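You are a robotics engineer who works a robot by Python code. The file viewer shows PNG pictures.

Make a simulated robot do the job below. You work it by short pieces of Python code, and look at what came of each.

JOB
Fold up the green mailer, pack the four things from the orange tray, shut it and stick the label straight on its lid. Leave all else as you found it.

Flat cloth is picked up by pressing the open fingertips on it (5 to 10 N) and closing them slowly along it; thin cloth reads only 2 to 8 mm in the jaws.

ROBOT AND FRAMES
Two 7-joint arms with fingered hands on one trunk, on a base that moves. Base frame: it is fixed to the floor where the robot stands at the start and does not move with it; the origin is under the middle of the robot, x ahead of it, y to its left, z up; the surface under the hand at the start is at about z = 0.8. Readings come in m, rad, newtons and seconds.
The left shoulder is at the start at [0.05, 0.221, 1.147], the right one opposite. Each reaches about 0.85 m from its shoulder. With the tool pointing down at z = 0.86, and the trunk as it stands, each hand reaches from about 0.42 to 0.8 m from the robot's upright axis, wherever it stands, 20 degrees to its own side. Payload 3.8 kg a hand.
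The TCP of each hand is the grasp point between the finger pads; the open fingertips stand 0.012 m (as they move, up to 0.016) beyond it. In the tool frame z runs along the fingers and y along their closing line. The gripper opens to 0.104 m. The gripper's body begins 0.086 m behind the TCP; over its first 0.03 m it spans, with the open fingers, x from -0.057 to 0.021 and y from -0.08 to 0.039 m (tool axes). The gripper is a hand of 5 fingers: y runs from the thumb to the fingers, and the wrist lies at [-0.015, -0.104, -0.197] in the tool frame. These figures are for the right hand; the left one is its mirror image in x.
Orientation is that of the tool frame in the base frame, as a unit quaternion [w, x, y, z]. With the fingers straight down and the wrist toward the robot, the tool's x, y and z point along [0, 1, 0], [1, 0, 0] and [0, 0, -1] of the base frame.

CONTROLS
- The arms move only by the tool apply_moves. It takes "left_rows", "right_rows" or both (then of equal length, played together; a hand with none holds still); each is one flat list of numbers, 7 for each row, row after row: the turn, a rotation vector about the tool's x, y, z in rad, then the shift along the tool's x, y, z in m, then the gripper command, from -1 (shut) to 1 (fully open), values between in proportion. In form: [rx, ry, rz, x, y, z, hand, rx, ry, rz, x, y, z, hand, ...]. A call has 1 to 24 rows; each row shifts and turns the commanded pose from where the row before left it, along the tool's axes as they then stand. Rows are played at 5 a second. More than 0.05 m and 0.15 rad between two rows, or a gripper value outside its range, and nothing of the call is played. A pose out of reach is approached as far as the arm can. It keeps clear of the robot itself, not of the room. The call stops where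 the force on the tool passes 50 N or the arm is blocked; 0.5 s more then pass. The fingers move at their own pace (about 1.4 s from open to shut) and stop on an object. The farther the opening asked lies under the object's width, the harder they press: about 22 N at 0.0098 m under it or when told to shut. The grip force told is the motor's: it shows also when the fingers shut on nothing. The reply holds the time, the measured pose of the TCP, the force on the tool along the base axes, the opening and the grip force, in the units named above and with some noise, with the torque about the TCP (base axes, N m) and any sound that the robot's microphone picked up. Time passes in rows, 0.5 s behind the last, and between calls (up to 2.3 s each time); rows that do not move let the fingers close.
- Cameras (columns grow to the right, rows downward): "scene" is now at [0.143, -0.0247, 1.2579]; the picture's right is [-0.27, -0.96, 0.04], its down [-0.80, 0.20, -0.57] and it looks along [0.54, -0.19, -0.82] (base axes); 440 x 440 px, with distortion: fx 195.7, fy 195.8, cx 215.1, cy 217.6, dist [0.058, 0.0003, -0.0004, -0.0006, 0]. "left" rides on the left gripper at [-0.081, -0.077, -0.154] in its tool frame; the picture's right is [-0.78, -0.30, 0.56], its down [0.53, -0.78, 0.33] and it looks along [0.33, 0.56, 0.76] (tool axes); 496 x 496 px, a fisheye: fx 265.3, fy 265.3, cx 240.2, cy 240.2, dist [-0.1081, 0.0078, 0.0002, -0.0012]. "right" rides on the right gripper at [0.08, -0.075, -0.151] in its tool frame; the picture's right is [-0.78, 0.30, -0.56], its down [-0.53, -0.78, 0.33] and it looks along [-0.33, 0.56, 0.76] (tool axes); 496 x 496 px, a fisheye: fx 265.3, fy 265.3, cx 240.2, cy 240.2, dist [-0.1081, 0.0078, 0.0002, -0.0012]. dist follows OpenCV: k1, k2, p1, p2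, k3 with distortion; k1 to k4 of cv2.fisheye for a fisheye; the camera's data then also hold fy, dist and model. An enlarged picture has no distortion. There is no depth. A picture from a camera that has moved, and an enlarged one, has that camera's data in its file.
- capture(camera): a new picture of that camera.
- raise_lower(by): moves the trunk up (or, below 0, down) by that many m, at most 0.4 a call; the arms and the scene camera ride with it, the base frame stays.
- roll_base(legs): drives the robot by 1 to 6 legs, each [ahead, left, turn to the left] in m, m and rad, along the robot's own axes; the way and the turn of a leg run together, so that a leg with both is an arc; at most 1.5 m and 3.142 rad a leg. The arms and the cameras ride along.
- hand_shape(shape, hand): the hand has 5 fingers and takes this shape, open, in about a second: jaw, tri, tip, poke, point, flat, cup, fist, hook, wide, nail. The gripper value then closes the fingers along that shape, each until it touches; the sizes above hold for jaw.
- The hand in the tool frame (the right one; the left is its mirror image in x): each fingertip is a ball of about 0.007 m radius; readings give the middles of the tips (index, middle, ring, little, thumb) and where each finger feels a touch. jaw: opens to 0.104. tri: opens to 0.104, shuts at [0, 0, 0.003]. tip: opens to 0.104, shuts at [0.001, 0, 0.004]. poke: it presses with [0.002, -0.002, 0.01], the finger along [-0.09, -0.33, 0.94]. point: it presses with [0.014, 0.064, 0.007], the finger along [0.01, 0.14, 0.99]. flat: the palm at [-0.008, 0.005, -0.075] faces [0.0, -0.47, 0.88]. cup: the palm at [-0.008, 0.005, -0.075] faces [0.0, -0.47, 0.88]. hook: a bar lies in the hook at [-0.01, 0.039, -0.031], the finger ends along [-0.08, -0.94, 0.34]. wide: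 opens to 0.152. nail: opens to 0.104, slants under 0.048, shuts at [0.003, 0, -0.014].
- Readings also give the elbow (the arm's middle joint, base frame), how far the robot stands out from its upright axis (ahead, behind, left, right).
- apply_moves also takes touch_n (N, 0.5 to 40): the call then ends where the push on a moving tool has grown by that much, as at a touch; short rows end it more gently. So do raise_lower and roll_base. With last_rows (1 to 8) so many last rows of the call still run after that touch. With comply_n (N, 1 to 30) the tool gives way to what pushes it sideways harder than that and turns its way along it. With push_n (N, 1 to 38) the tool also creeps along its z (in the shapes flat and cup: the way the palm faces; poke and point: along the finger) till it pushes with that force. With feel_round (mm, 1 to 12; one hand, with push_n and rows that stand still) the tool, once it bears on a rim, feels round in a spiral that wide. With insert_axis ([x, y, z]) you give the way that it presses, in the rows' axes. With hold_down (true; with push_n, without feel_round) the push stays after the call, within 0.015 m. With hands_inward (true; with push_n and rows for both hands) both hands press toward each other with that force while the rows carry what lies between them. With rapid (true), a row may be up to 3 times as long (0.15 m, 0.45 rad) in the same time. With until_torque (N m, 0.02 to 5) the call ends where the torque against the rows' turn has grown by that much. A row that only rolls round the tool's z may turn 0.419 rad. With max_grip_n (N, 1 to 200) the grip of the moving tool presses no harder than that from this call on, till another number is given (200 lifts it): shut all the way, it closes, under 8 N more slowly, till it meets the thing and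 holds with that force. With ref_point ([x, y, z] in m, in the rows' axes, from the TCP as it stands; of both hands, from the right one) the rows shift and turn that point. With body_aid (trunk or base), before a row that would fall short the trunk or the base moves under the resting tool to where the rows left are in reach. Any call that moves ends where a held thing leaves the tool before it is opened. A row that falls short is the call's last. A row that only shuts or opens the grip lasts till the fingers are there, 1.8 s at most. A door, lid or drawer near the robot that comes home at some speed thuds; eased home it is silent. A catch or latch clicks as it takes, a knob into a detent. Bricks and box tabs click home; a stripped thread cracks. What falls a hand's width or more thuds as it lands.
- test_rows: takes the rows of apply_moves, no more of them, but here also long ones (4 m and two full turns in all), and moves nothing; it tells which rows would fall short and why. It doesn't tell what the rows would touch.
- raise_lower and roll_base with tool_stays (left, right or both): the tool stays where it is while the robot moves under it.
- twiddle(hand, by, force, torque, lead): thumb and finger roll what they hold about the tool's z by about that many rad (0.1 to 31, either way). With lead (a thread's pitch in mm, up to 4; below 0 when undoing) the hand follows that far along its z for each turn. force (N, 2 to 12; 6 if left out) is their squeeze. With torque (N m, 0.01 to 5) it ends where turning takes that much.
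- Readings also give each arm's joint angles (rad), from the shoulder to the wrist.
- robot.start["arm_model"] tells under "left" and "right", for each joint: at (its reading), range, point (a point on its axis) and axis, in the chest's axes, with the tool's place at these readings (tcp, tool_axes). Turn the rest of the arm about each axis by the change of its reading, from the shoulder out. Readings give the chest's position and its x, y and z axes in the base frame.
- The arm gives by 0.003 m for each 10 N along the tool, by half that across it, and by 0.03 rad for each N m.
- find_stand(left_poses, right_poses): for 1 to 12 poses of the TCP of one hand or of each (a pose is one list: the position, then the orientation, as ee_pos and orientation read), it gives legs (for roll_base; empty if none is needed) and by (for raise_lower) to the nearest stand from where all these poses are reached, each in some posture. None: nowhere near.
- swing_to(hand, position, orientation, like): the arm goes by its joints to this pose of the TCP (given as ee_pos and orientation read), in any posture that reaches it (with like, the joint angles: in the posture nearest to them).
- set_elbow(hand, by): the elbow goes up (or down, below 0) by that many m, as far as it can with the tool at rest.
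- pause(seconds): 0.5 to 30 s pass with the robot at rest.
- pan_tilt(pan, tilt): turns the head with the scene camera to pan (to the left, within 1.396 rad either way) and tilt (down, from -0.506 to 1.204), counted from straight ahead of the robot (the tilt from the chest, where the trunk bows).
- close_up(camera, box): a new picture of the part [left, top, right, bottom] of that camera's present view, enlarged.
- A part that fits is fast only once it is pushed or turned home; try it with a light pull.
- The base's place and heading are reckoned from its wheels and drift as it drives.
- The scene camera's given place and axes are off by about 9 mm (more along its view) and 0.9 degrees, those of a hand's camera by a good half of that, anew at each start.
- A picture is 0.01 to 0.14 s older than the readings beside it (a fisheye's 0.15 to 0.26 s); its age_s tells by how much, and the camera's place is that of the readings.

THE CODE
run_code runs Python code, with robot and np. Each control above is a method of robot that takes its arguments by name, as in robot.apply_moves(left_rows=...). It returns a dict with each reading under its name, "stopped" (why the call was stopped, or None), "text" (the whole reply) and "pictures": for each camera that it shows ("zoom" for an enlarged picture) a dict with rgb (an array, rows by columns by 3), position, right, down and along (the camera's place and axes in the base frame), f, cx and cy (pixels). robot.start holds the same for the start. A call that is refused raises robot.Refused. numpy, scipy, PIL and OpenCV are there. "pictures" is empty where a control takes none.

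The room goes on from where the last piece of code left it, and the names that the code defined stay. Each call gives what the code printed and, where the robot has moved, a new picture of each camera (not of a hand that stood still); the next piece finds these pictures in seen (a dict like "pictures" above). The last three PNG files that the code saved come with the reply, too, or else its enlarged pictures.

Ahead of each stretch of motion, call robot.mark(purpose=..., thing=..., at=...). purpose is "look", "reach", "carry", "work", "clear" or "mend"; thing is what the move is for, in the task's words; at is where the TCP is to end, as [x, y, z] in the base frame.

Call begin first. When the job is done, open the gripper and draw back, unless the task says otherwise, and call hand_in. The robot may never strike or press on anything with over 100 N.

Request:
begin()

```text
The code runs in /workdir/runs/start0.
time_s: 0.0
left_ee_pos: [0.5169, 0.0349, 1.0139]
left_orientation: [0.0, 0.707, 0.707, 0.0]
left_ft_force: [0.6, -0.5, 0.2]
left_torque: [-0.03, -0.03, 0.0]
left_gripper_width: 0.1034
left_finger_force: 0.0
left_shape: jaw
left_fingertips: [[-0.0062, 0.0584, 0.0034], [0.0108, 0.0593, 0.003], [0.0281, 0.0599, -0.0002], [0.0431, 0.0577, -0.0192], [-0.0003, -0.0591, 0.0025]]
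left_joint angles: [1.016, 0.148, -0.627, 1.918, 0.279, -2.007, 0.717]
left_elbow: [0.2929, 0.2443, 0.9785]
right_ee_pos: [0.4338, -0.3655, 1.0115]
right_orientation: [0.0, 0.707, 0.707, 0.001]
right_ft_force: [-0.4, -0.4, 0.5]
right_torque: [-0.01, 0.04, -0.03]
right_gripper_width: 0.1033
right_finger_force: 0.1
right_shape: jaw
right_fingertips: [[0.0062, 0.0576, 0.0027], [-0.0116, 0.0592, 0.0032], [-0.0277, 0.0595, 0.0002], [-0.0442, 0.0569, -0.0184], [-0.0001, -0.0596, 0.0026]]
right_joint angles: [0.569, 2.044, -0.417, 2.234, 1.588, -0.785, 0.606]
right_elbow: [0.0245, -0.4847, 1.2693]
trunk travel left (down, up): [-0.225, 0.231]
robot x, y, heading: [0.001, 0.0024, -0.001]
stands out: [0.593, 0.316, 0.313, 0.563]
chest position: [0.011, 0.0, 1.1523]
chest axes: [[0.99, 0.0, -0.141], [0.0, 1.0, 0.0001], [0.141, -0.0001, 0.99]]
head pan, tilt: [-0.279, 0.826]
at 0 s; pictures: scene, right, left
```

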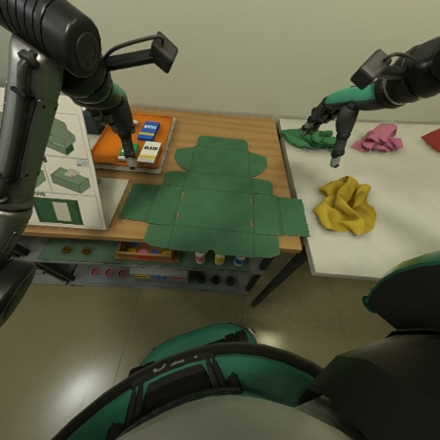

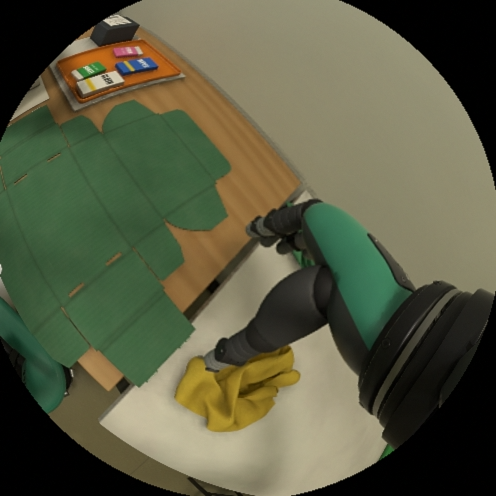

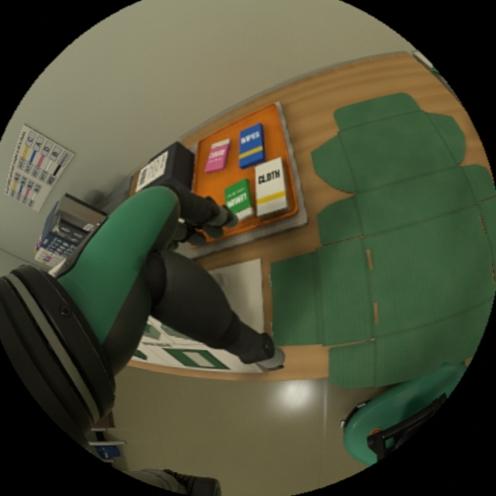

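```python
print(robot.start.keys())
for k,v in robot.start.items():
    if k not in ('pictures','text'): print(k, v)
for c,p in robot.start['pictures'].items():
    print(c, {k:(v if k!='rgb' else v.shape) for k,v in p.items()})
r1=robot.close_up(camera='scene', box=[0,80,140,240])
r2=robot.close_up(camera='scene', box=[110,110,320,280])
r3=robot.close_up(camera='scene', box=[70,90,190,210])
```

```text
dict_keys(['stopped', 'text', 'time_s', 'left_ee_pos', 'left_orientation', 'left_ft_force', 'left_torque', 'left_gripper_width', 'left_finger_force', 'left_shape', 'left_fingertips', 'left_joint angles', 'left_elbow', 'right_ee_pos', 'right_orientation', 'right_ft_force', 'right_torque', 'right_gripper_width', 'right_finger_force', 'right_shape', 'right_fingertips', 'right_joint angles', 'right_elbow', 'trunk travel left (down, up)', 'robot x, y, heading', 'stands out', 'chest position', 'chest axes', 'head pan, tilt', 'pictures', 'arm_model'])
stopped None
time_s 0.0
left_ee_pos [0.5169, 0.0349, 1.0139]
left_orientation [0.0, 0.707, 0.707, 0.0]
left_ft_force [0.6, -0.5, 0.2]
left_torque [-0.03, -0.03, 0.0]
left_gripper_width 0.1034
left_finger_force 0.0
left_shape jaw
left_fingertips [[-0.0062, 0.0584, 0.0034], [0.0108, 0.0593, 0.003], [0.0281, 0.0599, -0.0002], [0.0431, 0.0577, -0.0192], [-0.0003, -0.0591, 0.0025]]
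left_joint angles [1.016, 0.148, -0.627, 1.918, 0.279, -2.007, 0.717]
left_elbow [0.2929, 0.2443, 0.9785]
right_ee_pos [0.4338, -0.3655, 1.0115]
right_orientation [0.0, 0.707, 0.707, 0.001]
right_ft_force [-0.4, -0.4, 0.5]
right_torque [-0.01, 0.04, -0.03]
right_gripper_width 0.1033
right_finger_force 0.1
right_shape jaw
right_fingertips [[0.0062, 0.0576, 0.0027], [-0.0116, 0.0592, 0.0032], [-0.0277, 0.0595, 0.0002], [-0.0442, 0.0569, -0.0184], [-0.0001, -0.0596, 0.0026]]
right_joint angles [0.569, 2.044, -0.417, 2.234, 1.588, -0.785, 0.606]
right_elbow [0.0245, -0.4847, 1.2693]
trunk travel left (down, up) [-0.225, 0.231]
robot x, y, heading [0.001, 0.0024, -0.001]
stands out [0.593, 0.316, 0.313, 0.563]
chest position [0.011, 0.0, 1.1523]
chest axes [[0.99, 0.0, -0.141], [0.0, 1.0, 0.0001], [0.141, -0.0001, 0.99]]
head pan, tilt [-0.279, 0.826]
arm_model {'left': {'at': [1.01648, 0.14818, -0.62675, 1.91777, 0.27908, -2.00678, 0.71733], 'range': [[-1.15192, 2.96706], [-0.40143, 2.56563], [-2.56563, 2.56563], [0.03491, 2.51327], [-2.86234, 2.86234], [-2.00713, 2.00713], [-3.00197, 3.00197]], 'point': [[0.0397, 0.1522, 0.0002], [0.0397, 0.2212, 0.0002], [0.1134, 0.2341, -0.0454], [0.3001, 0.2471, -0.1327], [0.3478, 0.1829, -0.0587], [0.3889, 0.05, 0.1157], [0.4278, 0.0501, 0.0769]], 'axis': [[0.0, -1.0, 0.0001], [0.5262, 0.0001, 0.8504], [-0.8411, -0.1476, 0.5204], [-0.207, -0.8011, -0.5616], [-0.1839, 0.5957, -0.7819], [-0.4637, -0.754, -0.4653], [-0.7079, -0.0006, 0.7063]], 'slides': [False, False, False, False, False, False, False], 'tcp': [0.52, 0.0351, -0.0649], 'tool_axes': [[-0.0008, 1.0, 0.0], [0.9901, 0.0007, 0.1403], [0.1403, 0.0001, -0.9901]]}, 'right': {'at': [0.5695, 2.04361, -0.41766, 2.23332, 1.58825, -0.7854, 0.60476], 'range': [[-1.15192, 2.96706], [-0.40143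, 2.56563], [-2.56563, 2.56563], [0.03491, 2.51327], [-2.86234, 2.86234], [-2.00713, 2.00713], [-3.00197, 3.00197]], 'point': [[0.0397, -0.152, 0.0002], [0.0397, -0.221, 0.0003], [0.0182, -0.299, 0.0339], [-0.0035, -0.4864, 0.1179], [0.104, -0.4683, 0.1211], [0.3073, -0.3787, 0.1017], [0.3462, -0.3787, 0.0629]], 'axis': [[0.0, -1.0, 0.0001], [-0.842, 0.0, -0.5395], [-0.2457, -0.8902, 0.3836], [-0.0975, 0.4164, 0.904], [0.9115, 0.402, -0.0869], [0.4012, -0.8226, 0.4028], [0.7085, -0.0001, -0.7058]], 'slides': [False, False, False, False, False, False, False], 'tcp': [0.4385, -0.3637, -0.0788], 'tool_axes': [[0.0001, 1.0, 0.0], [0.99, -0.0001, 0.1411], [0.1411, 0.0, -0.99]]}}
scene {'position': array([ 0.143 , -0.0247,  1.2579]), 'right': array([-0.273 , -0.9612,  0.0388]), 'down': array([-0.7953,  0.2028, -0.5713]), 'along': array([ 0.5413, -0.1868, -0.8198]), 'f': 195.7, 'cx': 215.1, 'cy': 217.6, 'fy': 195.8, 'dist': array([ 0.058 ,  0.0003, -0.0004, -0.0006,  0.    ]), 'model': 'radial', 'age_s': 0.033, 'rgb': (440, 440, 3)}
right {'position': array([ 0.3598, -0.2823,  1.1645]), 'right': array([ 0.2963, -0.7766,  0.556 ]), 'down': array([-0.7769, -0.5345, -0.3326]), 'along': array([ 0.5555, -0.3334, -0.7618]), 'f': 265.3, 'cx': 240.2, 'cy': 240.2, 'fy': 265.3, 'dist': array([-0.1081,  0.0078,  0.0002, -0.0012]), 'model': 'fisheye', 'age_s': 0.243, 'rgb': (496, 496, 3)}
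left {'position': array([ 0.4398, -0.0472,  1.1694]), 'right': array([-0.2949, -0.7771, -0.556 ]), 'down': array([-0.7775,  0.5334, -0.333 ]), 'along': array([ 0.5554,  0.3341, -0.7616]), 'f': 265.3, 'cx': 240.2, 'cy': 240.2, 'fy': 265.3, 'dist': array([-0.1081,  0.0078,  0.0002, -0.0012]), 'model': 'fisheye', 'age_s': 0.218, 'rgb': (496, 496, 3)}
at 0 s; pictures: 002_zoom.png, 003_zoom.png, 004_zoom.png
```

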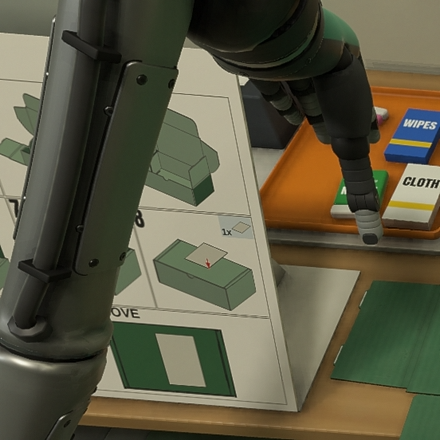

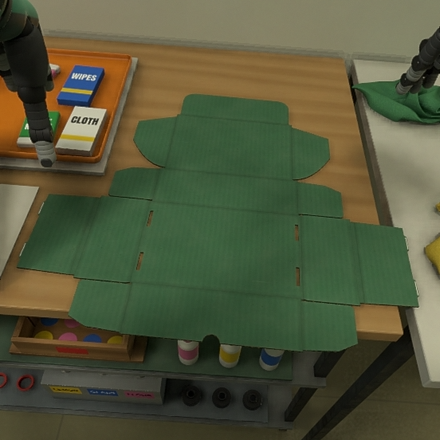

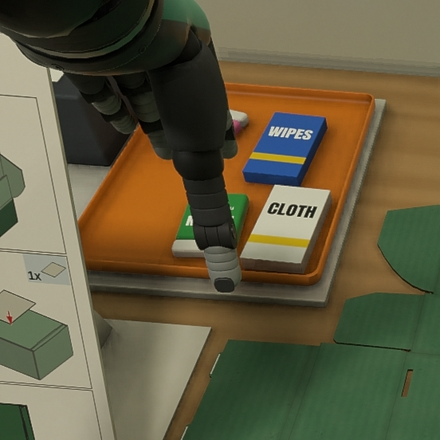

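```python
r1=robot.close_up(camera='left', box=[110,90,320,290])
r2=robot.close_up(camera='right', box=[50,0,200,130])
r3=robot.close_up(camera='left', box=[250,80,496,400])
for r in (r1,r2,r3):
    print({k:(v if k!='rgb' else v.shape) for k,v in r['pictures']['zoom'].items()})
import os
print(os.getcwd(), os.listdir('.'))
```

```text
{'position': array([ 0.4398, -0.0472,  1.1694]), 'right': array([-0.2949, -0.7771, -0.556 ]), 'down': array([-0.7775,  0.5334, -0.333 ]), 'along': array([ 0.5554,  0.3341, -0.7616]), 'f': 471.3, 'cx': 319.5, 'cy': 381.5, 'age_s': 0.218, 'rgb': (496, 496, 3)}
{'position': array([ 0.3598, -0.2823,  1.1645]), 'right': array([ 0.2963, -0.7766,  0.556 ]), 'down': array([-0.7769, -0.5345, -0.3326]), 'along': array([ 0.5555, -0.3334, -0.7618]), 'f': 250.7, 'cx': 537.6, 'cy': 537.6, 'age_s': 0.243, 'rgb': (496, 496, 3)}
{'position': array([ 0.4398, -0.0472,  1.1694]), 'right': array([-0.2949, -0.7771, -0.556 ]), 'down': array([-0.7775,  0.5334, -0.333 ]), 'along': array([ 0.5554,  0.3341, -0.7616]), 'f': 115.6, 'cx': 247.8, 'cy': 247.8, 'age_s': 0.218, 'rgb': (496, 496, 3)}
/workdir/runs/start0 ['now.json', '.link', '.new', '.mark', '.shown', 'printed.txt', 'pics']
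at 0 s; pictures: 005_zoom.png, 006_zoom.png, 007_zoom.png
```

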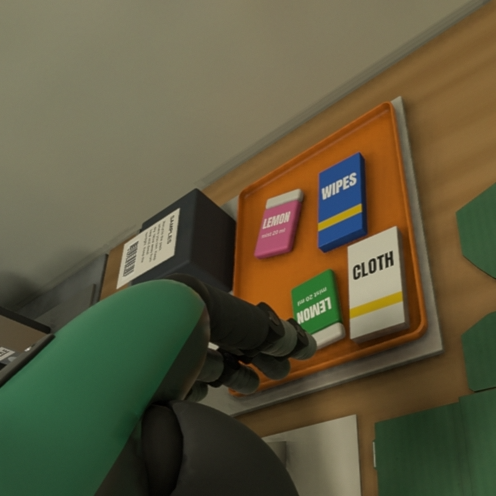

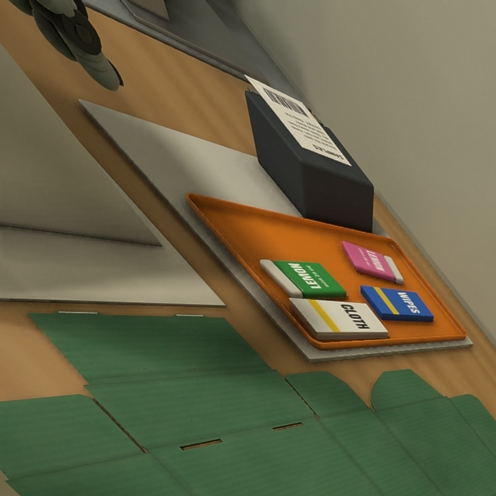

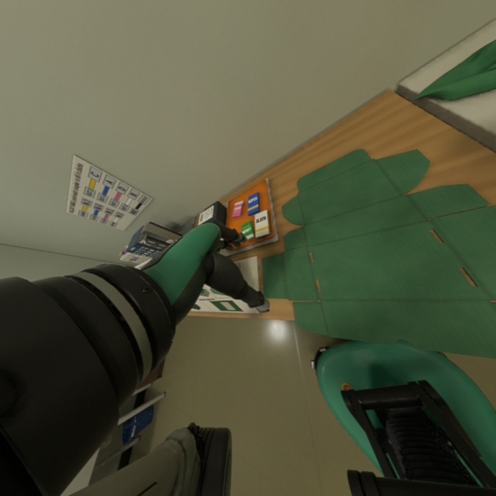

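```python
import cv2, numpy as np
from PIL import Image
from scipy.spatial.transform import Rotation as Rot
np.set_printoptions(precision=4, suppress=True, linewidth=150)
def camR(p):
    R=np.array([p['right'],p['down'],p['along']],float)
    u,s,vt=np.linalg.svd(R); return u@vt
def proj(p,P):
    P=np.asarray(P,float); sh=P.shape[:-1]; P=P.reshape(-1,3)
    X=(P-np.array(p['position']))@camR(p).T
    m=p.get('model'); fx=p['f']; fy=p.get('fy',fx)
    if m=='fisheye':
        r=np.hypot(X[:,0],X[:,1]); th=np.arctan2(r,X[:,2]); k=p['dist']
        td=th*(1+k[0]*th**2+k[1]*th**4+k[2]*th**6+k[3]*th**8)
        u=X[:,0]/np.maximum(r,1e-9)*td; v=X[:,1]/np.maximum(r,1e-9)*td
    else:
        z=np.maximum(X[:,2],1e-4)
        x=X[:,0]/z; y=X[:,1]/z
        if m=='radial':
            k1,k2,p1,p2,k3=p['dist']; r2=x*x+y*y; d=1+k1*r2+k2*r2**2+k3*r2**3
            u=x*d+2*p1*x*y+p2*(r2+2*x*x); v=y*d+p1*(r2+2*y*y)+2*p2*x*y
        else: u,v=x,y
    return np.stack([u*fx+p['cx'],v*fy+p['cy']],-1).reshape(sh+(2,))
def ray(p,uv):
    uv=np.asarray(uv,float).reshape(-1,2); m=p.get('model'); fx=p['f']; fy=p.get('fy',fx)
    u=(uv[:,0]-p['cx'])/fx; v=(uv[:,1]-p['cy'])/fy
    if m=='fisheye':
        td=np.hypot(u,v); th=td.copy(); k=p['dist']
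        for i in range(30):
            f=th*(1+k[0]*th**2+k[1]*th**4+k[2]*th**6+k[3]*th**8)-td
            df=1+3*k[0]*th**2+5*k[1]*th**4+7*k[2]*th**6+9*k[3]*th**8
            th-=f/df
        s=np.sin(th)/np.maximum(td,1e-9); d=np.stack([u*s,v*s,np.cos(th)],-1)
    else:
        x,y=u.copy(),v.copy()
        if m=='radial':
            k1,k2,p1,p2,k3=p['dist']
            for i in range(40):
                r2=x*x+y*y; dd=1+k1*r2+k2*r2**2+k3*r2**3
                x=(u-2*p1*x*y-p2*(r2+2*x*x))/dd; y=(v-p1*(r2+2*y*y)-2*p2*x*y)/dd
        d=np.stack([x,y,np.ones_like(x)],-1); d/=np.linalg.norm(d,axis=1)[:,None]
    return d@camR(p)
def onz(p,uv,z):
    d=ray(p,uv); o=np.array(p['position']); t=(z-o[2])/d[:,2]; return (o+d*t[:,None]).squeeze()
def tri(obs):
    A=np.zeros((3,3)); b=np.zeros(3); L=[]
    for p,uv in obs:
        d=ray(p,uv)[0]; M=np.eye(3)-np.outer(d,d); A+=M; b+=M@np.array(p['position']); L.append((M,np.array(p['position'])))
    X=np.linalg.solve(A,b); return X,[round(float(np.linalg.norm(M@(X-o))),4) for M,o in L]
def ortho(p,z,xr,yr,res=0.001,grid=0.05):
    xs=np.arange(xr[1],xr[0],-res); ys=np.arange(yr[1],yr[0],-res)
    X,Y=np.meshgrid(xs,ys,indexing='ij'); P=np.stack([X,Y,np.full_like(X,z)],-1)
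    uv=proj(p,P).astype(np.float32)
    im=cv2.remap(np.ascontiguousarray(p['rgb']),uv[...,0],uv[...,1],cv2.INTER_CUBIC)
    if grid:
        for gx in np.arange(np.ceil(xr[0]/grid)*grid,xr[1],grid):
            r=int(round((xr[1]-gx)/res)); cv2.line(im,(0,r),(12,r),(255,255,0),1); cv2.putText(im,'%.2f'%gx,(14,r+4),0,0.35,(255,255,0),1)
            for gy in np.arange(np.ceil(yr[0]/grid)*grid,yr[1],grid):
                c=int(round((yr[1]-gy)/res)); cv2.circle(im,(c,r),1,(255,255,0),-1)
        for gy in np.arange(np.ceil(yr[0]/grid)*grid,yr[1],grid):
            c=int(round((yr[1]-gy)/res)); cv2.line(im,(c,0),(c,10),(255,255,0),1); cv2.putText(im,'%.2f'%gy,(c-14,22),0,0.35,(255,255,0),1)
    return im
def save(im,n): Image.fromarray(np.ascontiguousarray(im)).save(n)
S0=robot.start['pictures']
for c in S0:
    save(ortho(S0[c],0.80,(0.25,0.85),(-0.45,0.45)),'o_%s.png'%c)
```

```text
at 0 s; pictures: o_scene.png, o_right.png, o_left.png
```

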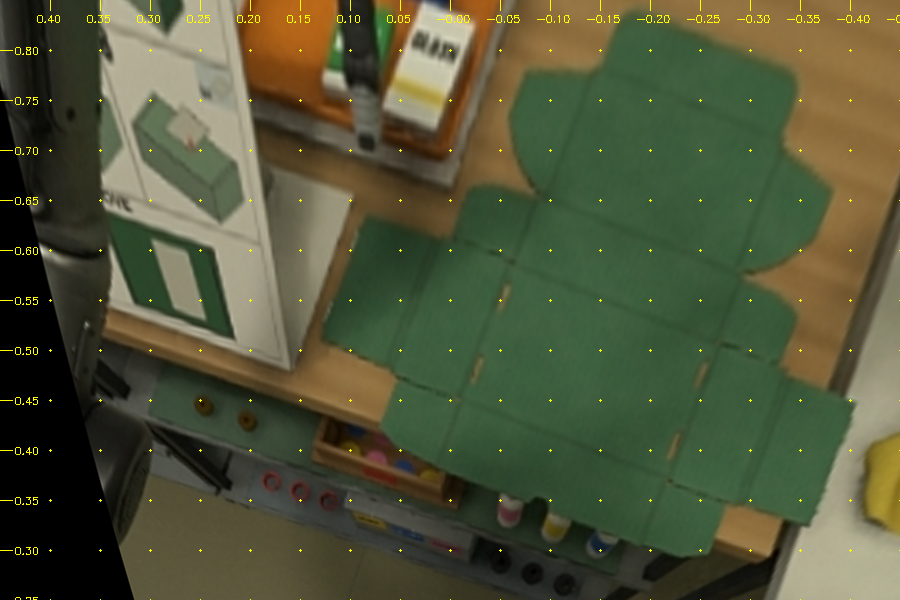

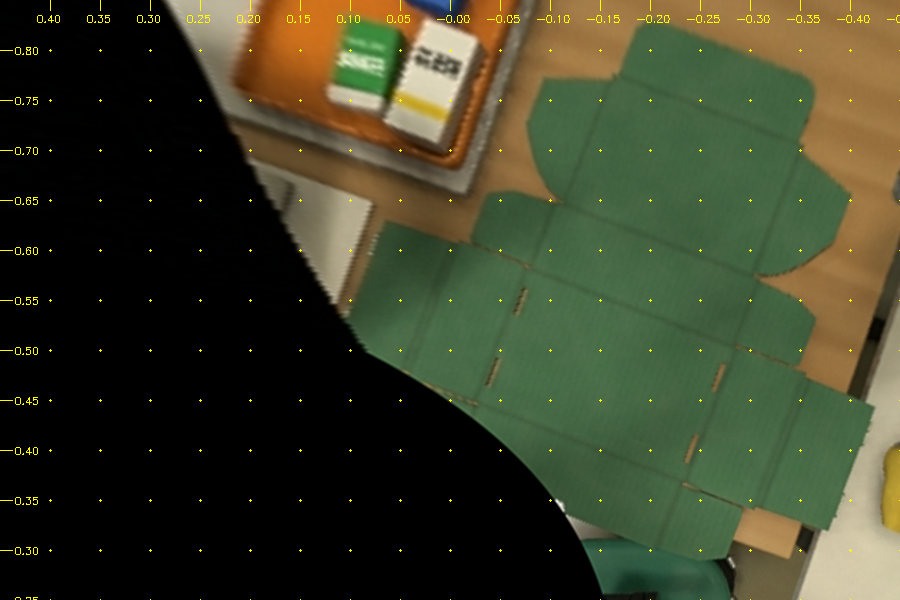

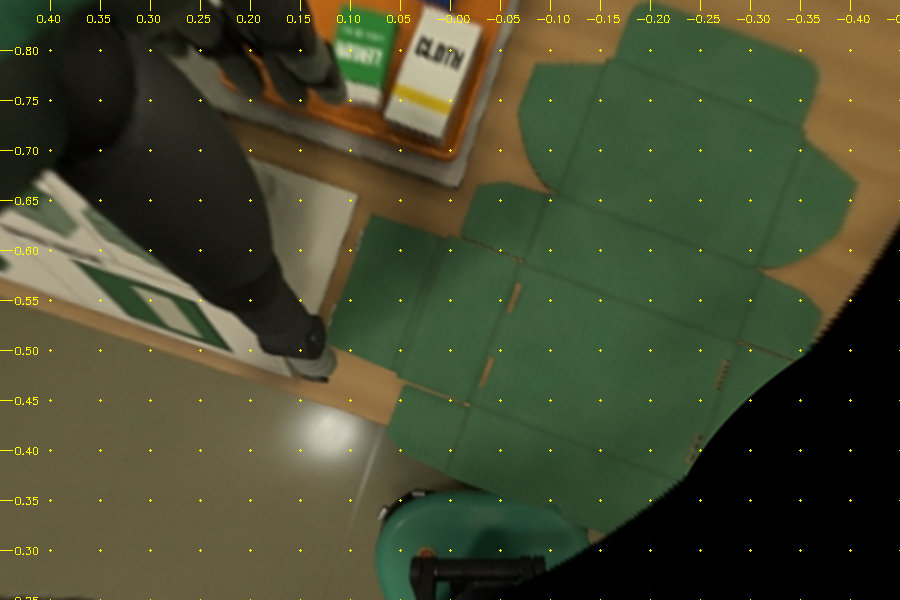

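```python
def zoomat(cam,P,half,ref=None):
    p=ref if ref is not None else robot.capture(camera=cam)['pictures'][cam]
    u,v=proj(p,P); n=p['rgb'].shape[0]
    l=int(np.clip(u-half,0,n-2*half)); t=int(np.clip(v-half,0,n-2*half))
    return robot.close_up(camera=cam,box=[l,t,l+2*half,t+2*half])['pictures']['zoom']
def stitch(zs,z,xr,yr,res=0.0005,yaw=0,org=(0,0)):
    xs=np.arange(xr[1],xr[0],-res); ys=np.arange(yr[1],yr[0],-res)
    X,Y=np.meshgrid(xs,ys,indexing='ij'); c,s=np.cos(yaw),np.sin(yaw)
    P=np.stack([org[0]+c*X-s*Y,org[1]+s*X+c*Y,np.full_like(X,z)],-1)
    acc=np.zeros(X.shape+(3,)); W=np.zeros(X.shape)
    for p in zs:
        uv=proj(p,P).astype(np.float32); n=p['rgb'].shape[0]; m=p['rgb'].shape[1]
        im=cv2.remap(np.ascontiguousarray(p['rgb']),uv[...,0],uv[...,1],cv2.INTER_CUBIC)
        w=np.clip(np.minimum(np.minimum(uv[...,0],m-1-uv[...,0]),np.minimum(uv[...,1],n-1-uv[...,1])),0,40)*(p['f']/500)**4
        acc+=im*w[...,None]; W+=w
    return (acc/np.maximum(W,1e-9)[...,None]).astype(np.uint8)
def grid(im,xr,yr,res,step=0.05,dots=True):
    im=im.copy()
    for gx in np.arange(np.ceil(xr[0]/step)*step,xr[1],step):
        r=int(round((xr[1]-gx)/res)); cv2.line(im,(0,r),(12,r),(255,255,0),1); cv2.putText(im,'%.2f'%gx,(14,r+4),0,0.4,(255,255,0),1)
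        if dots:
          for gy in np.arange(np.ceil(yr[0]/step)*step,yr[1],step):
            c=int(round((yr[1]-gy)/res)); cv2.circle(im,(c,r),1,(255,255,0),-1)
    for gy in np.arange(np.ceil(yr[0]/step)*step,yr[1],step):
        c=int(round((yr[1]-gy)/res)); cv2.line(im,(c,0),(c,10),(255,255,0),1); cv2.putText(im,'%.2f'%gy,(c-16,22),0,0.4,(255,255,0),1)
    return im
ZS=[]
for l in (115,180,245):
    for t in (125,190):
        ZS.append(robot.close_up(camera='scene',box=[l,t,l+76,t+76])['pictures']['zoom'])
yaw0=np.radians(-20); org0=(0.478,-0.145)
im=stitch(ZS,0.80,(-0.18,0.38),(-0.30,0.30),0.0005,yaw0,org0)
save(grid(im,(-0.18,0.38),(-0.30,0.30),0.0005),'st_scene.png')
```

```text
at 0 s; pictures: st_scene.png
```

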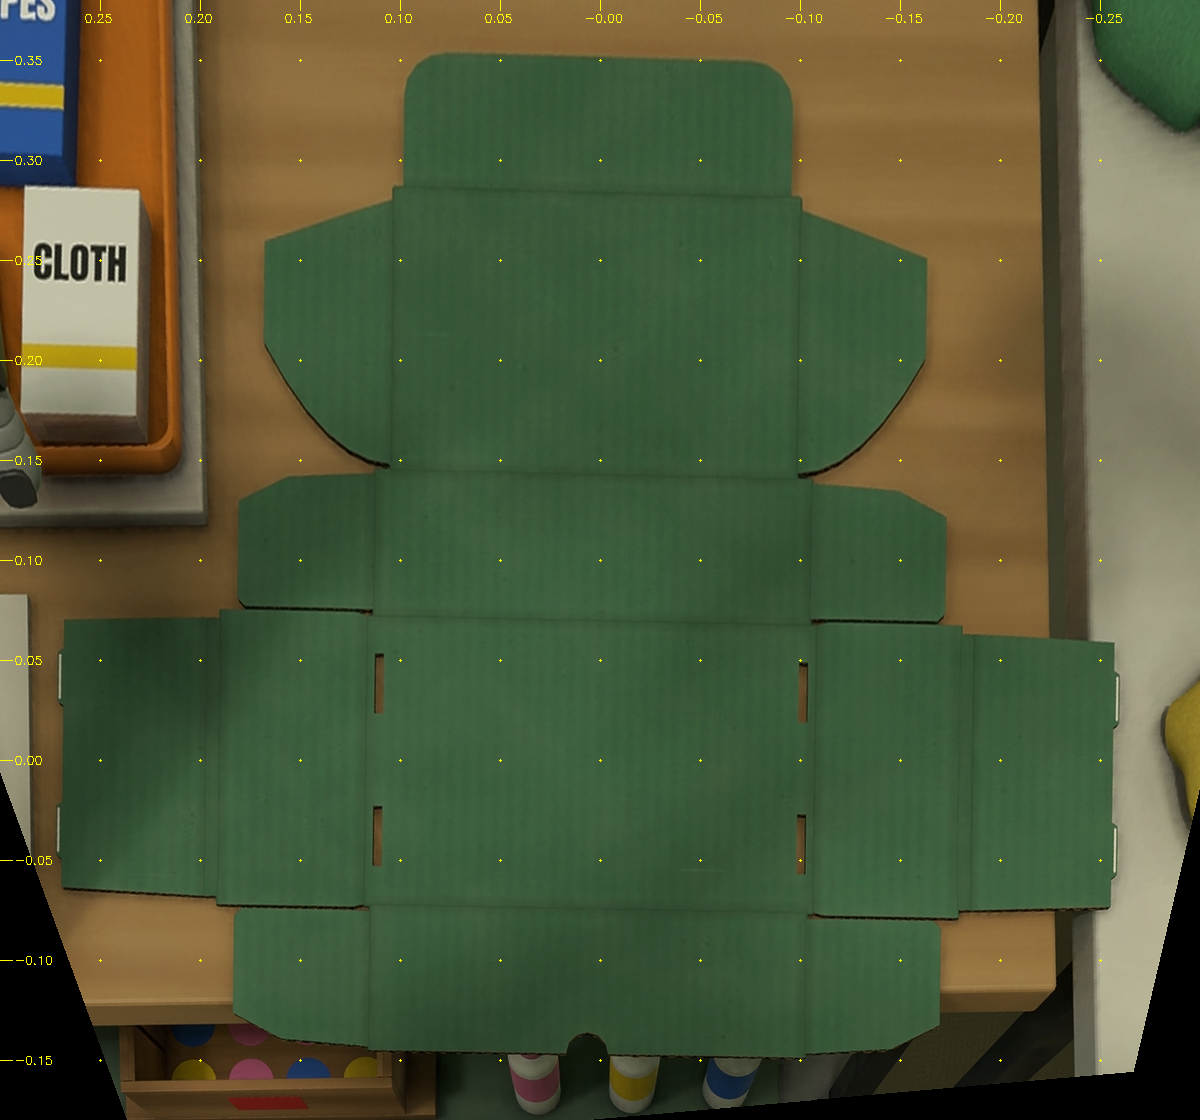

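```python
def B2W(x,y,z=0.8,yaw=yaw0,org=org0):
    c,s=np.cos(yaw),np.sin(yaw); return np.array([org[0]+c*x-s*y,org[1]+s*x+c*y,z])
ZL=[];ZR=[]
for x in (-0.05,0.1,0.28):
    for y in (-0.17,0,0.17):
        ZL.append(zoomat('left',B2W(x,y),60,S0['left'])); ZR.append(zoomat('right',B2W(x,y),60,S0['right']))
for n,Z in (('l',ZL),('r',ZR)):
    im=stitch(Z,0.80,(-0.18,0.38),(-0.30,0.30),0.0005,yaw0,org0)
    save(grid(im,(-0.18,0.38),(-0.30,0.30),0.0005),'st_%s.png'%n)
```

```text
at 0 s; pictures: st_l.png, st_r.png
```

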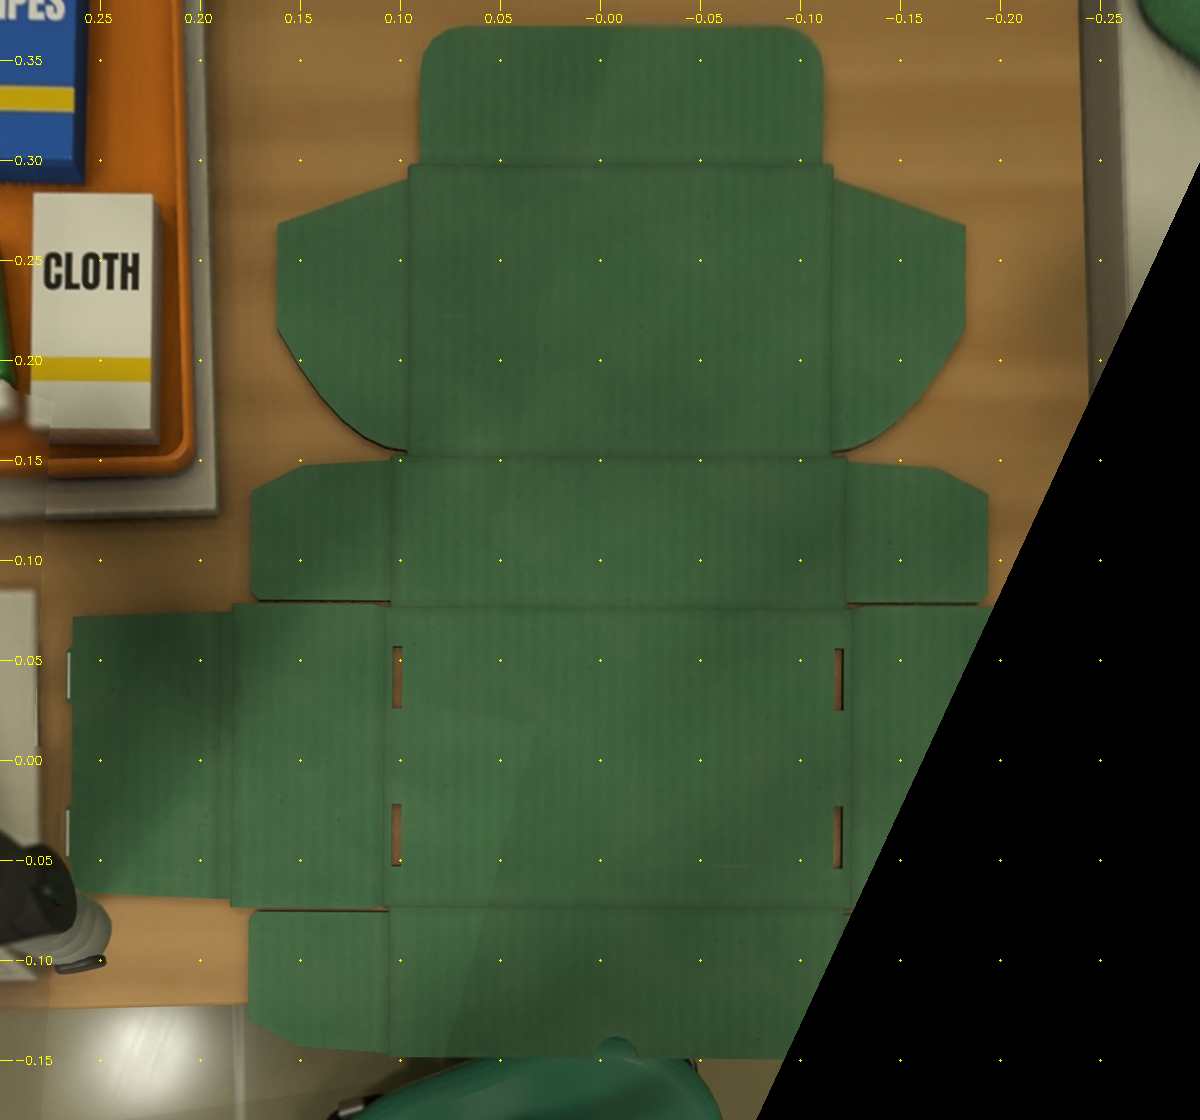

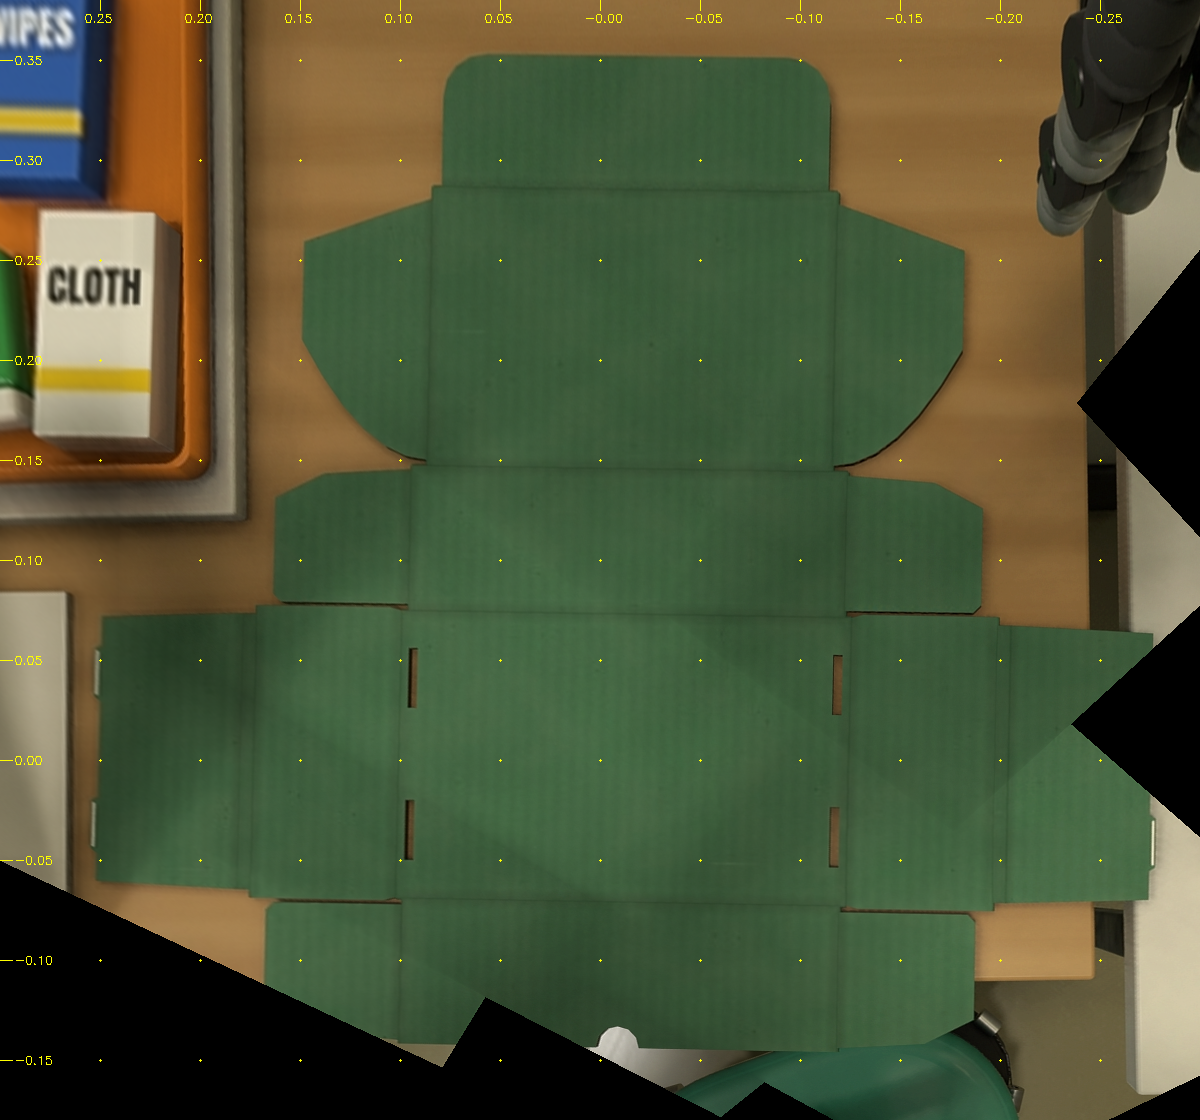

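```python
xr=(-0.18,0.38); yr=(-0.30,0.30); res=0.0005
IM={n:stitch(Z,0.80,xr,yr,res,yaw0,org0) for n,Z in (('scene',ZS),('left',ZL),('right',ZR))}
feat={'tuckL':(408,70),'tuckR':(785,72),'lidL':(394,187),'lidR':(801,198),'wingL1':(265,241),'wingL2':(265,342),'wingR1':(927,258),'wingR2':(926,360),
'bwL':(388,466),'bwR':(800,477),'earBL1':(239,500),'earBL2':(241,604),'earBR1':(946,517),'earBR2':(942,620),'owL1':(219,610),'owR1':(962,626),
'iwL1':(65,620),'iwL2':(62,887),'iwR1':(1114,643),'iwR2':(1110,908),'owL2':(217,904),'owR2':(958,918),'earFL':(235,912),'earFR':(940,924),'earFL2':(234,1014),'earFR2':(940,1024),
'sL1a':(379,655),'sL1b':(379,712),'sL2a':(377,807),'sL2b':(377,865),'sR1a':(803,663),'sR1b':(803,721),'sR2a':(801,816),'sR2b':(801,873),'cardb':(27,595),'mat':(207,522),'tabcorner':(1055,988)}
def greenness(im):
    f=im.astype(np.float32)+1; return cv2.GaussianBlur((f[...,1]-f[...,0])/(f.sum(-1)),(0,0),1.0)
G={n:greenness(IM[n]) for n in IM}
def px2W(c,r): return B2W(xr[1]-r*res,yr[1]-c*res)
matches={}
for k,(c,r) in feat.items():
    h=18; T=G['scene'][r-h:r+h+1,c-h:c+h+1]; m={'scene':(c,r)}
    for n in ('left','right'):
        r0=max(r-h-35,0); c0=max(c-h-15,0)
        W=G[n][r0:r+h+25,c0:min(c+h+62,1200)]
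        sc=cv2.matchTemplate(W,T,cv2.TM_CCOEFF_NORMED); _,mx,_,(j,i)=cv2.minMaxLoc(sc)
        if mx>0.85 and 0<i<sc.shape[0]-1 and 0<j<sc.shape[1]-1:
            dj=0.5*(sc[i,j-1]-sc[i,j+1])/(sc[i,j-1]-2*sc[i,j]+sc[i,j+1]); di=0.5*(sc[i-1,j]-sc[i+1,j])/(sc[i-1,j]-2*sc[i,j]+sc[i+1,j])
            if IM[n][int(r0+i+h),int(c0+j+h)].sum()>0: m[n]=(c0+j+h+dj,r0+i+h+di)
    matches[k]=m
from scipy.optimize import least_squares
cams=['scene','left','right']
keys=[k for k in matches if len(matches[k])>=2]
obs=[]
for i,k in enumerate(keys):
    for n,(c,r) in matches[k].items():
        d=px2W(c,r)-S0[n]['position']; obs.append((i,cams.index(n),d/np.linalg.norm(d)))
def resid(x):
    C=x[:18].reshape(3,6); P=x[18:].reshape(-1,3); out=[]
    Rs=[Rot.from_rotvec(C[j,3:]).as_matrix() for j in range(3)]
    for i,j,d in obs:
        v=P[i]-(S0[cams[j]]['position']+C[j,:3]); v/=np.linalg.norm(v); out+=list(np.cross(v,Rs[j]@d)/0.0008)
    for j,(sp,sr) in enumerate(((0.006,0.009),(0.003,0.005),(0.003,0.005))):
        out+=list(C[j,:3]/sp)+list(C[j,3:]/sr)
    return np.array(out)
x0=np.concatenate([np.zeros(18)]+[px2W(*matches[k]['scene']) for k in keys])
sol=least_squares(resid,x0,loss='soft_l1')
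C=sol.x[:18].reshape(3,6); P=sol.x[18:].reshape(-1,3); print(C)
def W2B(P,yaw=yaw0,org=org0):
    P=np.asarray(P,float); c,s=np.cos(yaw),np.sin(yaw); dx=P[...,0]-org[0]; dy=P[...,1]-org[1]
    return np.stack([c*dx+s*dy,-s*dx+c*dy,P[...,2]],-1)
rr=resid(sol.x)
for i,k in enumerate(keys):
    e=max(np.linalg.norm(rr[3*n:3*n+3]) for n,o in enumerate(obs) if o[0]==i)
    print(k,len(matches[k]),W2B(P[i]),round(e,1))
```

```text
[[-0.0025 -0.0061  0.008  -0.0086  0.0091  0.0008]
 [ 0.002  -0.0006 -0.01    0.0014  0.0004 -0.0059]
 [-0.0012  0.002   0.002   0.0014 -0.0052  0.0056]]
tuckL 3 [0.3501 0.086  0.7977] 0.1
tuckR 2 [ 0.3533 -0.1053  0.797 ] 0.2
lidL 3 [0.292  0.0931 0.7971] 0.3
lidR 3 [ 0.2904 -0.1138  0.7967] 0.2
wingL1 3 [0.2631 0.1581 0.7977] 0.1
wingL2 3 [0.2127 0.1582 0.7974] 0.2
wingR1 3 [ 0.2595 -0.178   0.7981] 0.3
wingR2 3 [ 0.208  -0.1775  0.7979] 0.4
bwL 3 [0.1516 0.0959 0.7966] 1.0
bwR 3 [ 0.1484 -0.1128  0.7972] 1.0
earBL1 3 [0.1328 0.1714 0.7978] 0.2
earBL2 3 [0.0811 0.1709 0.7971] 0.6
earBR1 3 [ 0.1281 -0.1878  0.7985] 0.3
earBR2 3 [ 0.0768 -0.1864  0.7972] 0.4
owL1 3 [0.0775 0.1817 0.7975] 0.3
owR1 2 [ 0.0732 -0.1964  0.7979] 0.3
iwL1 3 [0.0713 0.2589 0.7979] 0.3
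iwL2 2 [-0.0631  0.2607  0.7978] 0.1
iwR1 2 [ 0.0651 -0.2741  0.7984] 0.1
iwR2 2 [-0.0706 -0.2719  0.7995] 0.1
owL2 3 [-0.0709  0.1826  0.7978] 0.5
owR2 2 [-0.0756 -0.1942  0.7985] 0.5
earFL 3 [-0.075   0.1735  0.7978] 0.3
earFR 2 [-0.0789 -0.1849  0.7988] 0.5
earFL2 2 [-0.1272  0.1733  0.7991] 0.7
earFR2 2 [-0.1302 -0.1857  0.799 ] 1.3
sL1a 3 [0.0556 0.1008 0.7978] 0.4
sL1b 3 [0.0267 0.1009 0.7976] 0.6
sL2a 3 [-0.0214  0.1018  0.7981] 0.3
sL2b 3 [-0.0507  0.1019  0.7978] 0.9
sR1a 3 [ 0.0534 -0.115   0.7982] 0.3
sR1b 3 [ 0.024  -0.115   0.7981] 0.4
sR2a 3 [-0.0243 -0.1139  0.7983] 0.2
sR2b 3 [-0.0531 -0.114   0.7981] 0.6
cardb 3 [0.0844 0.2781 0.7975] 1.2
mat 3 [0.1232 0.1881 0.7961] 0.2
at 0 s; pictures: none, as the robot has not moved
```

```python
a=zoomat('scene',B2W(-0.03,0.24),25,S0['scene']); b=zoomat('scene',B2W(-0.05,-0.23),25,S0['scene']); c=zoomat('scene',B2W(0.18,0.13),25,S0['scene']); d=zoomat('scene',B2W(0.18,-0.13),25,S0['scene'])
save(np.vstack([np.hstack([a['rgb'],b['rgb']]),np.hstack([c['rgb'],d['rgb']])]),'z1.png')
a=zoomat('right',B2W(-0.03,-0.24),45,S0['right']); b=zoomat('right',B2W(0.04,-0.24),45,S0['right']); c=zoomat('left',B2W(0.0,0.25),45,S0['left']); d=zoomat('right',B2W(0.25,-0.13),45,S0['right'])
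save(np.vstack([np.hstack([a['rgb'],b['rgb']]),np.hstack([c['rgb'],d['rgb']])]),'z2.png')
a=robot.close_up(camera='scene',box=[30,100,110,180])['pictures']['zoom']; b=robot.close_up(camera='scene',box=[25,155,110,240])['pictures']['zoom']
save(np.hstack([a['rgb'],b['rgb']]),'z3.png')
```

```text
at 0 s; pictures: z1.png, z2.png, z3.png
```

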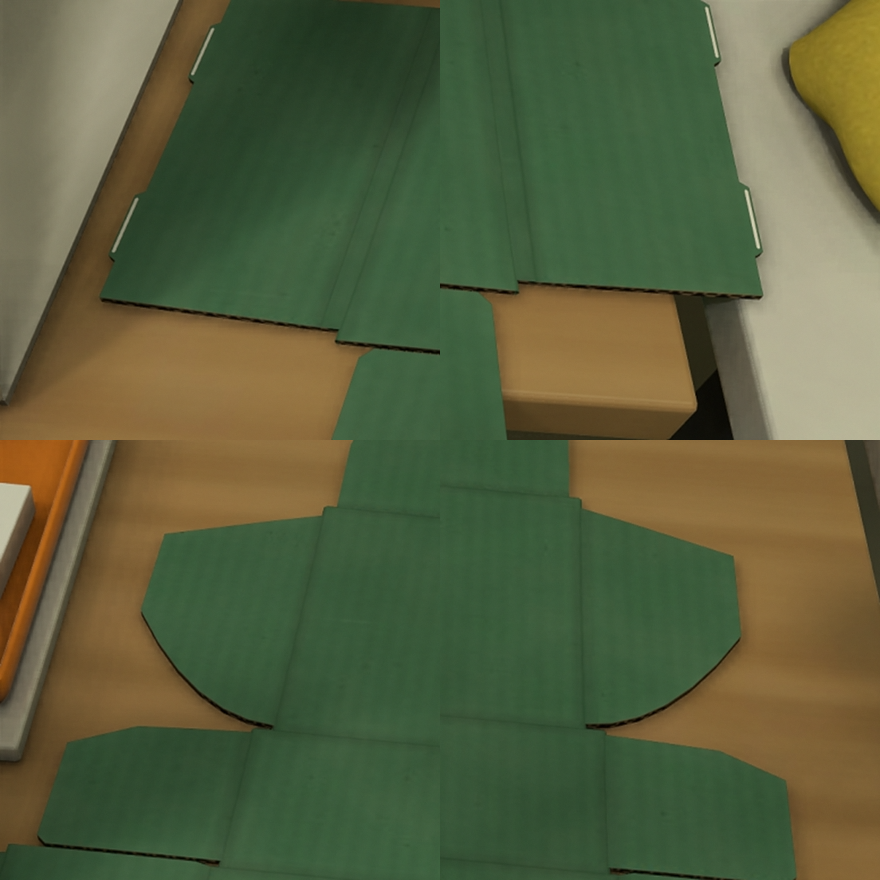

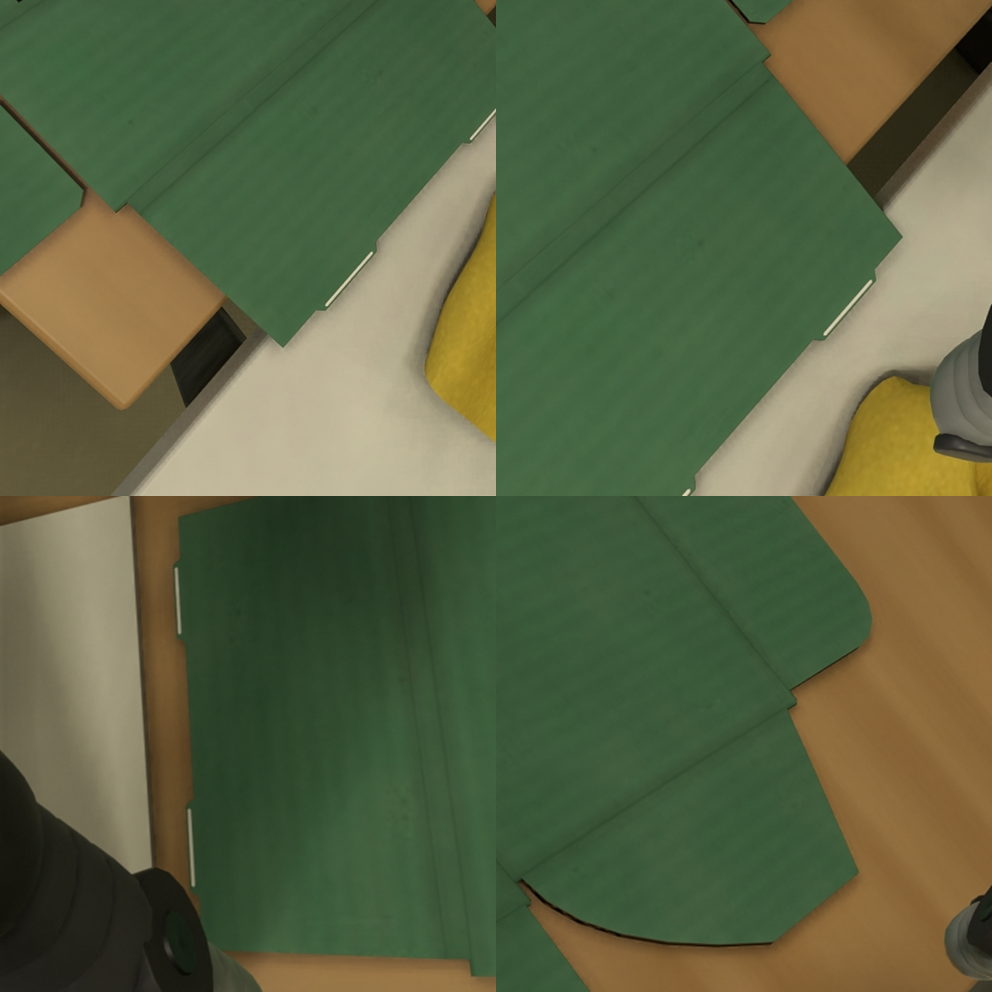

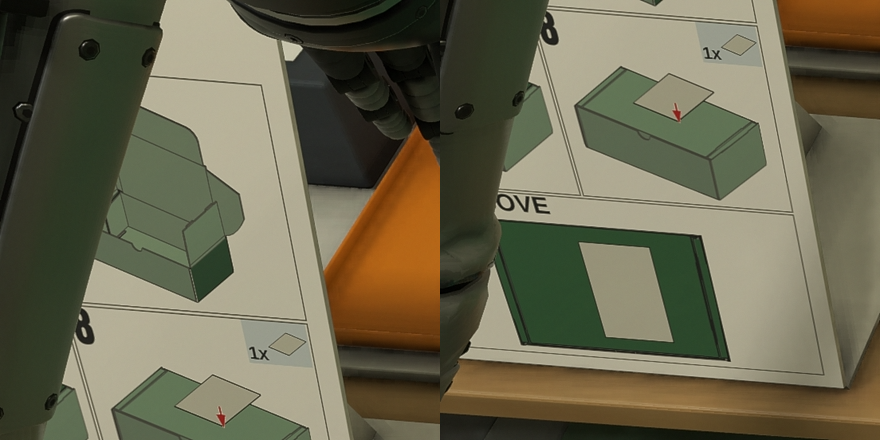

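```python
def fix(p,n):
    j=cams.index(n); R=Rot.from_rotvec(C[j,3:]).as_matrix(); q=dict(p)
    q['position']=p['position']+C[j,:3]
    for k in ('right','down','along'): q[k]=R@p[k]
    return q
zl1=fix(robot.close_up(camera='left',box=[190,100,310,240])['pictures']['zoom'],'left')
zl2=fix(robot.close_up(camera='left',box=[120,125,210,215])['pictures']['zoom'],'left')
zr1=fix(robot.close_up(camera='right',box=[60,30,170,120])['pictures']['zoom'],'right')
zr2=fix(robot.close_up(camera='right',box=[80,5,150,60])['pictures']['zoom'],'right')
save(np.hstack([zl1['rgb'],zl2['rgb']]),'z1.png'); save(np.hstack([zr1['rgb'],zr2['rgb']]),'z2.png')
zs1=fix(robot.close_up(camera='scene',box=[0,60,180,240])['pictures']['zoom'],'scene'); save(zs1['rgb'],'z3.png')
print(zl1['rgb'].shape,zl2['rgb'].shape,zr1['rgb'].shape,zr2['rgb'].shape)
```

```text
(496, 496, 3) (496, 496, 3) (496, 496, 3) (496, 496, 3)
at 0 s; pictures: z1.png, z2.png, z3.png
```

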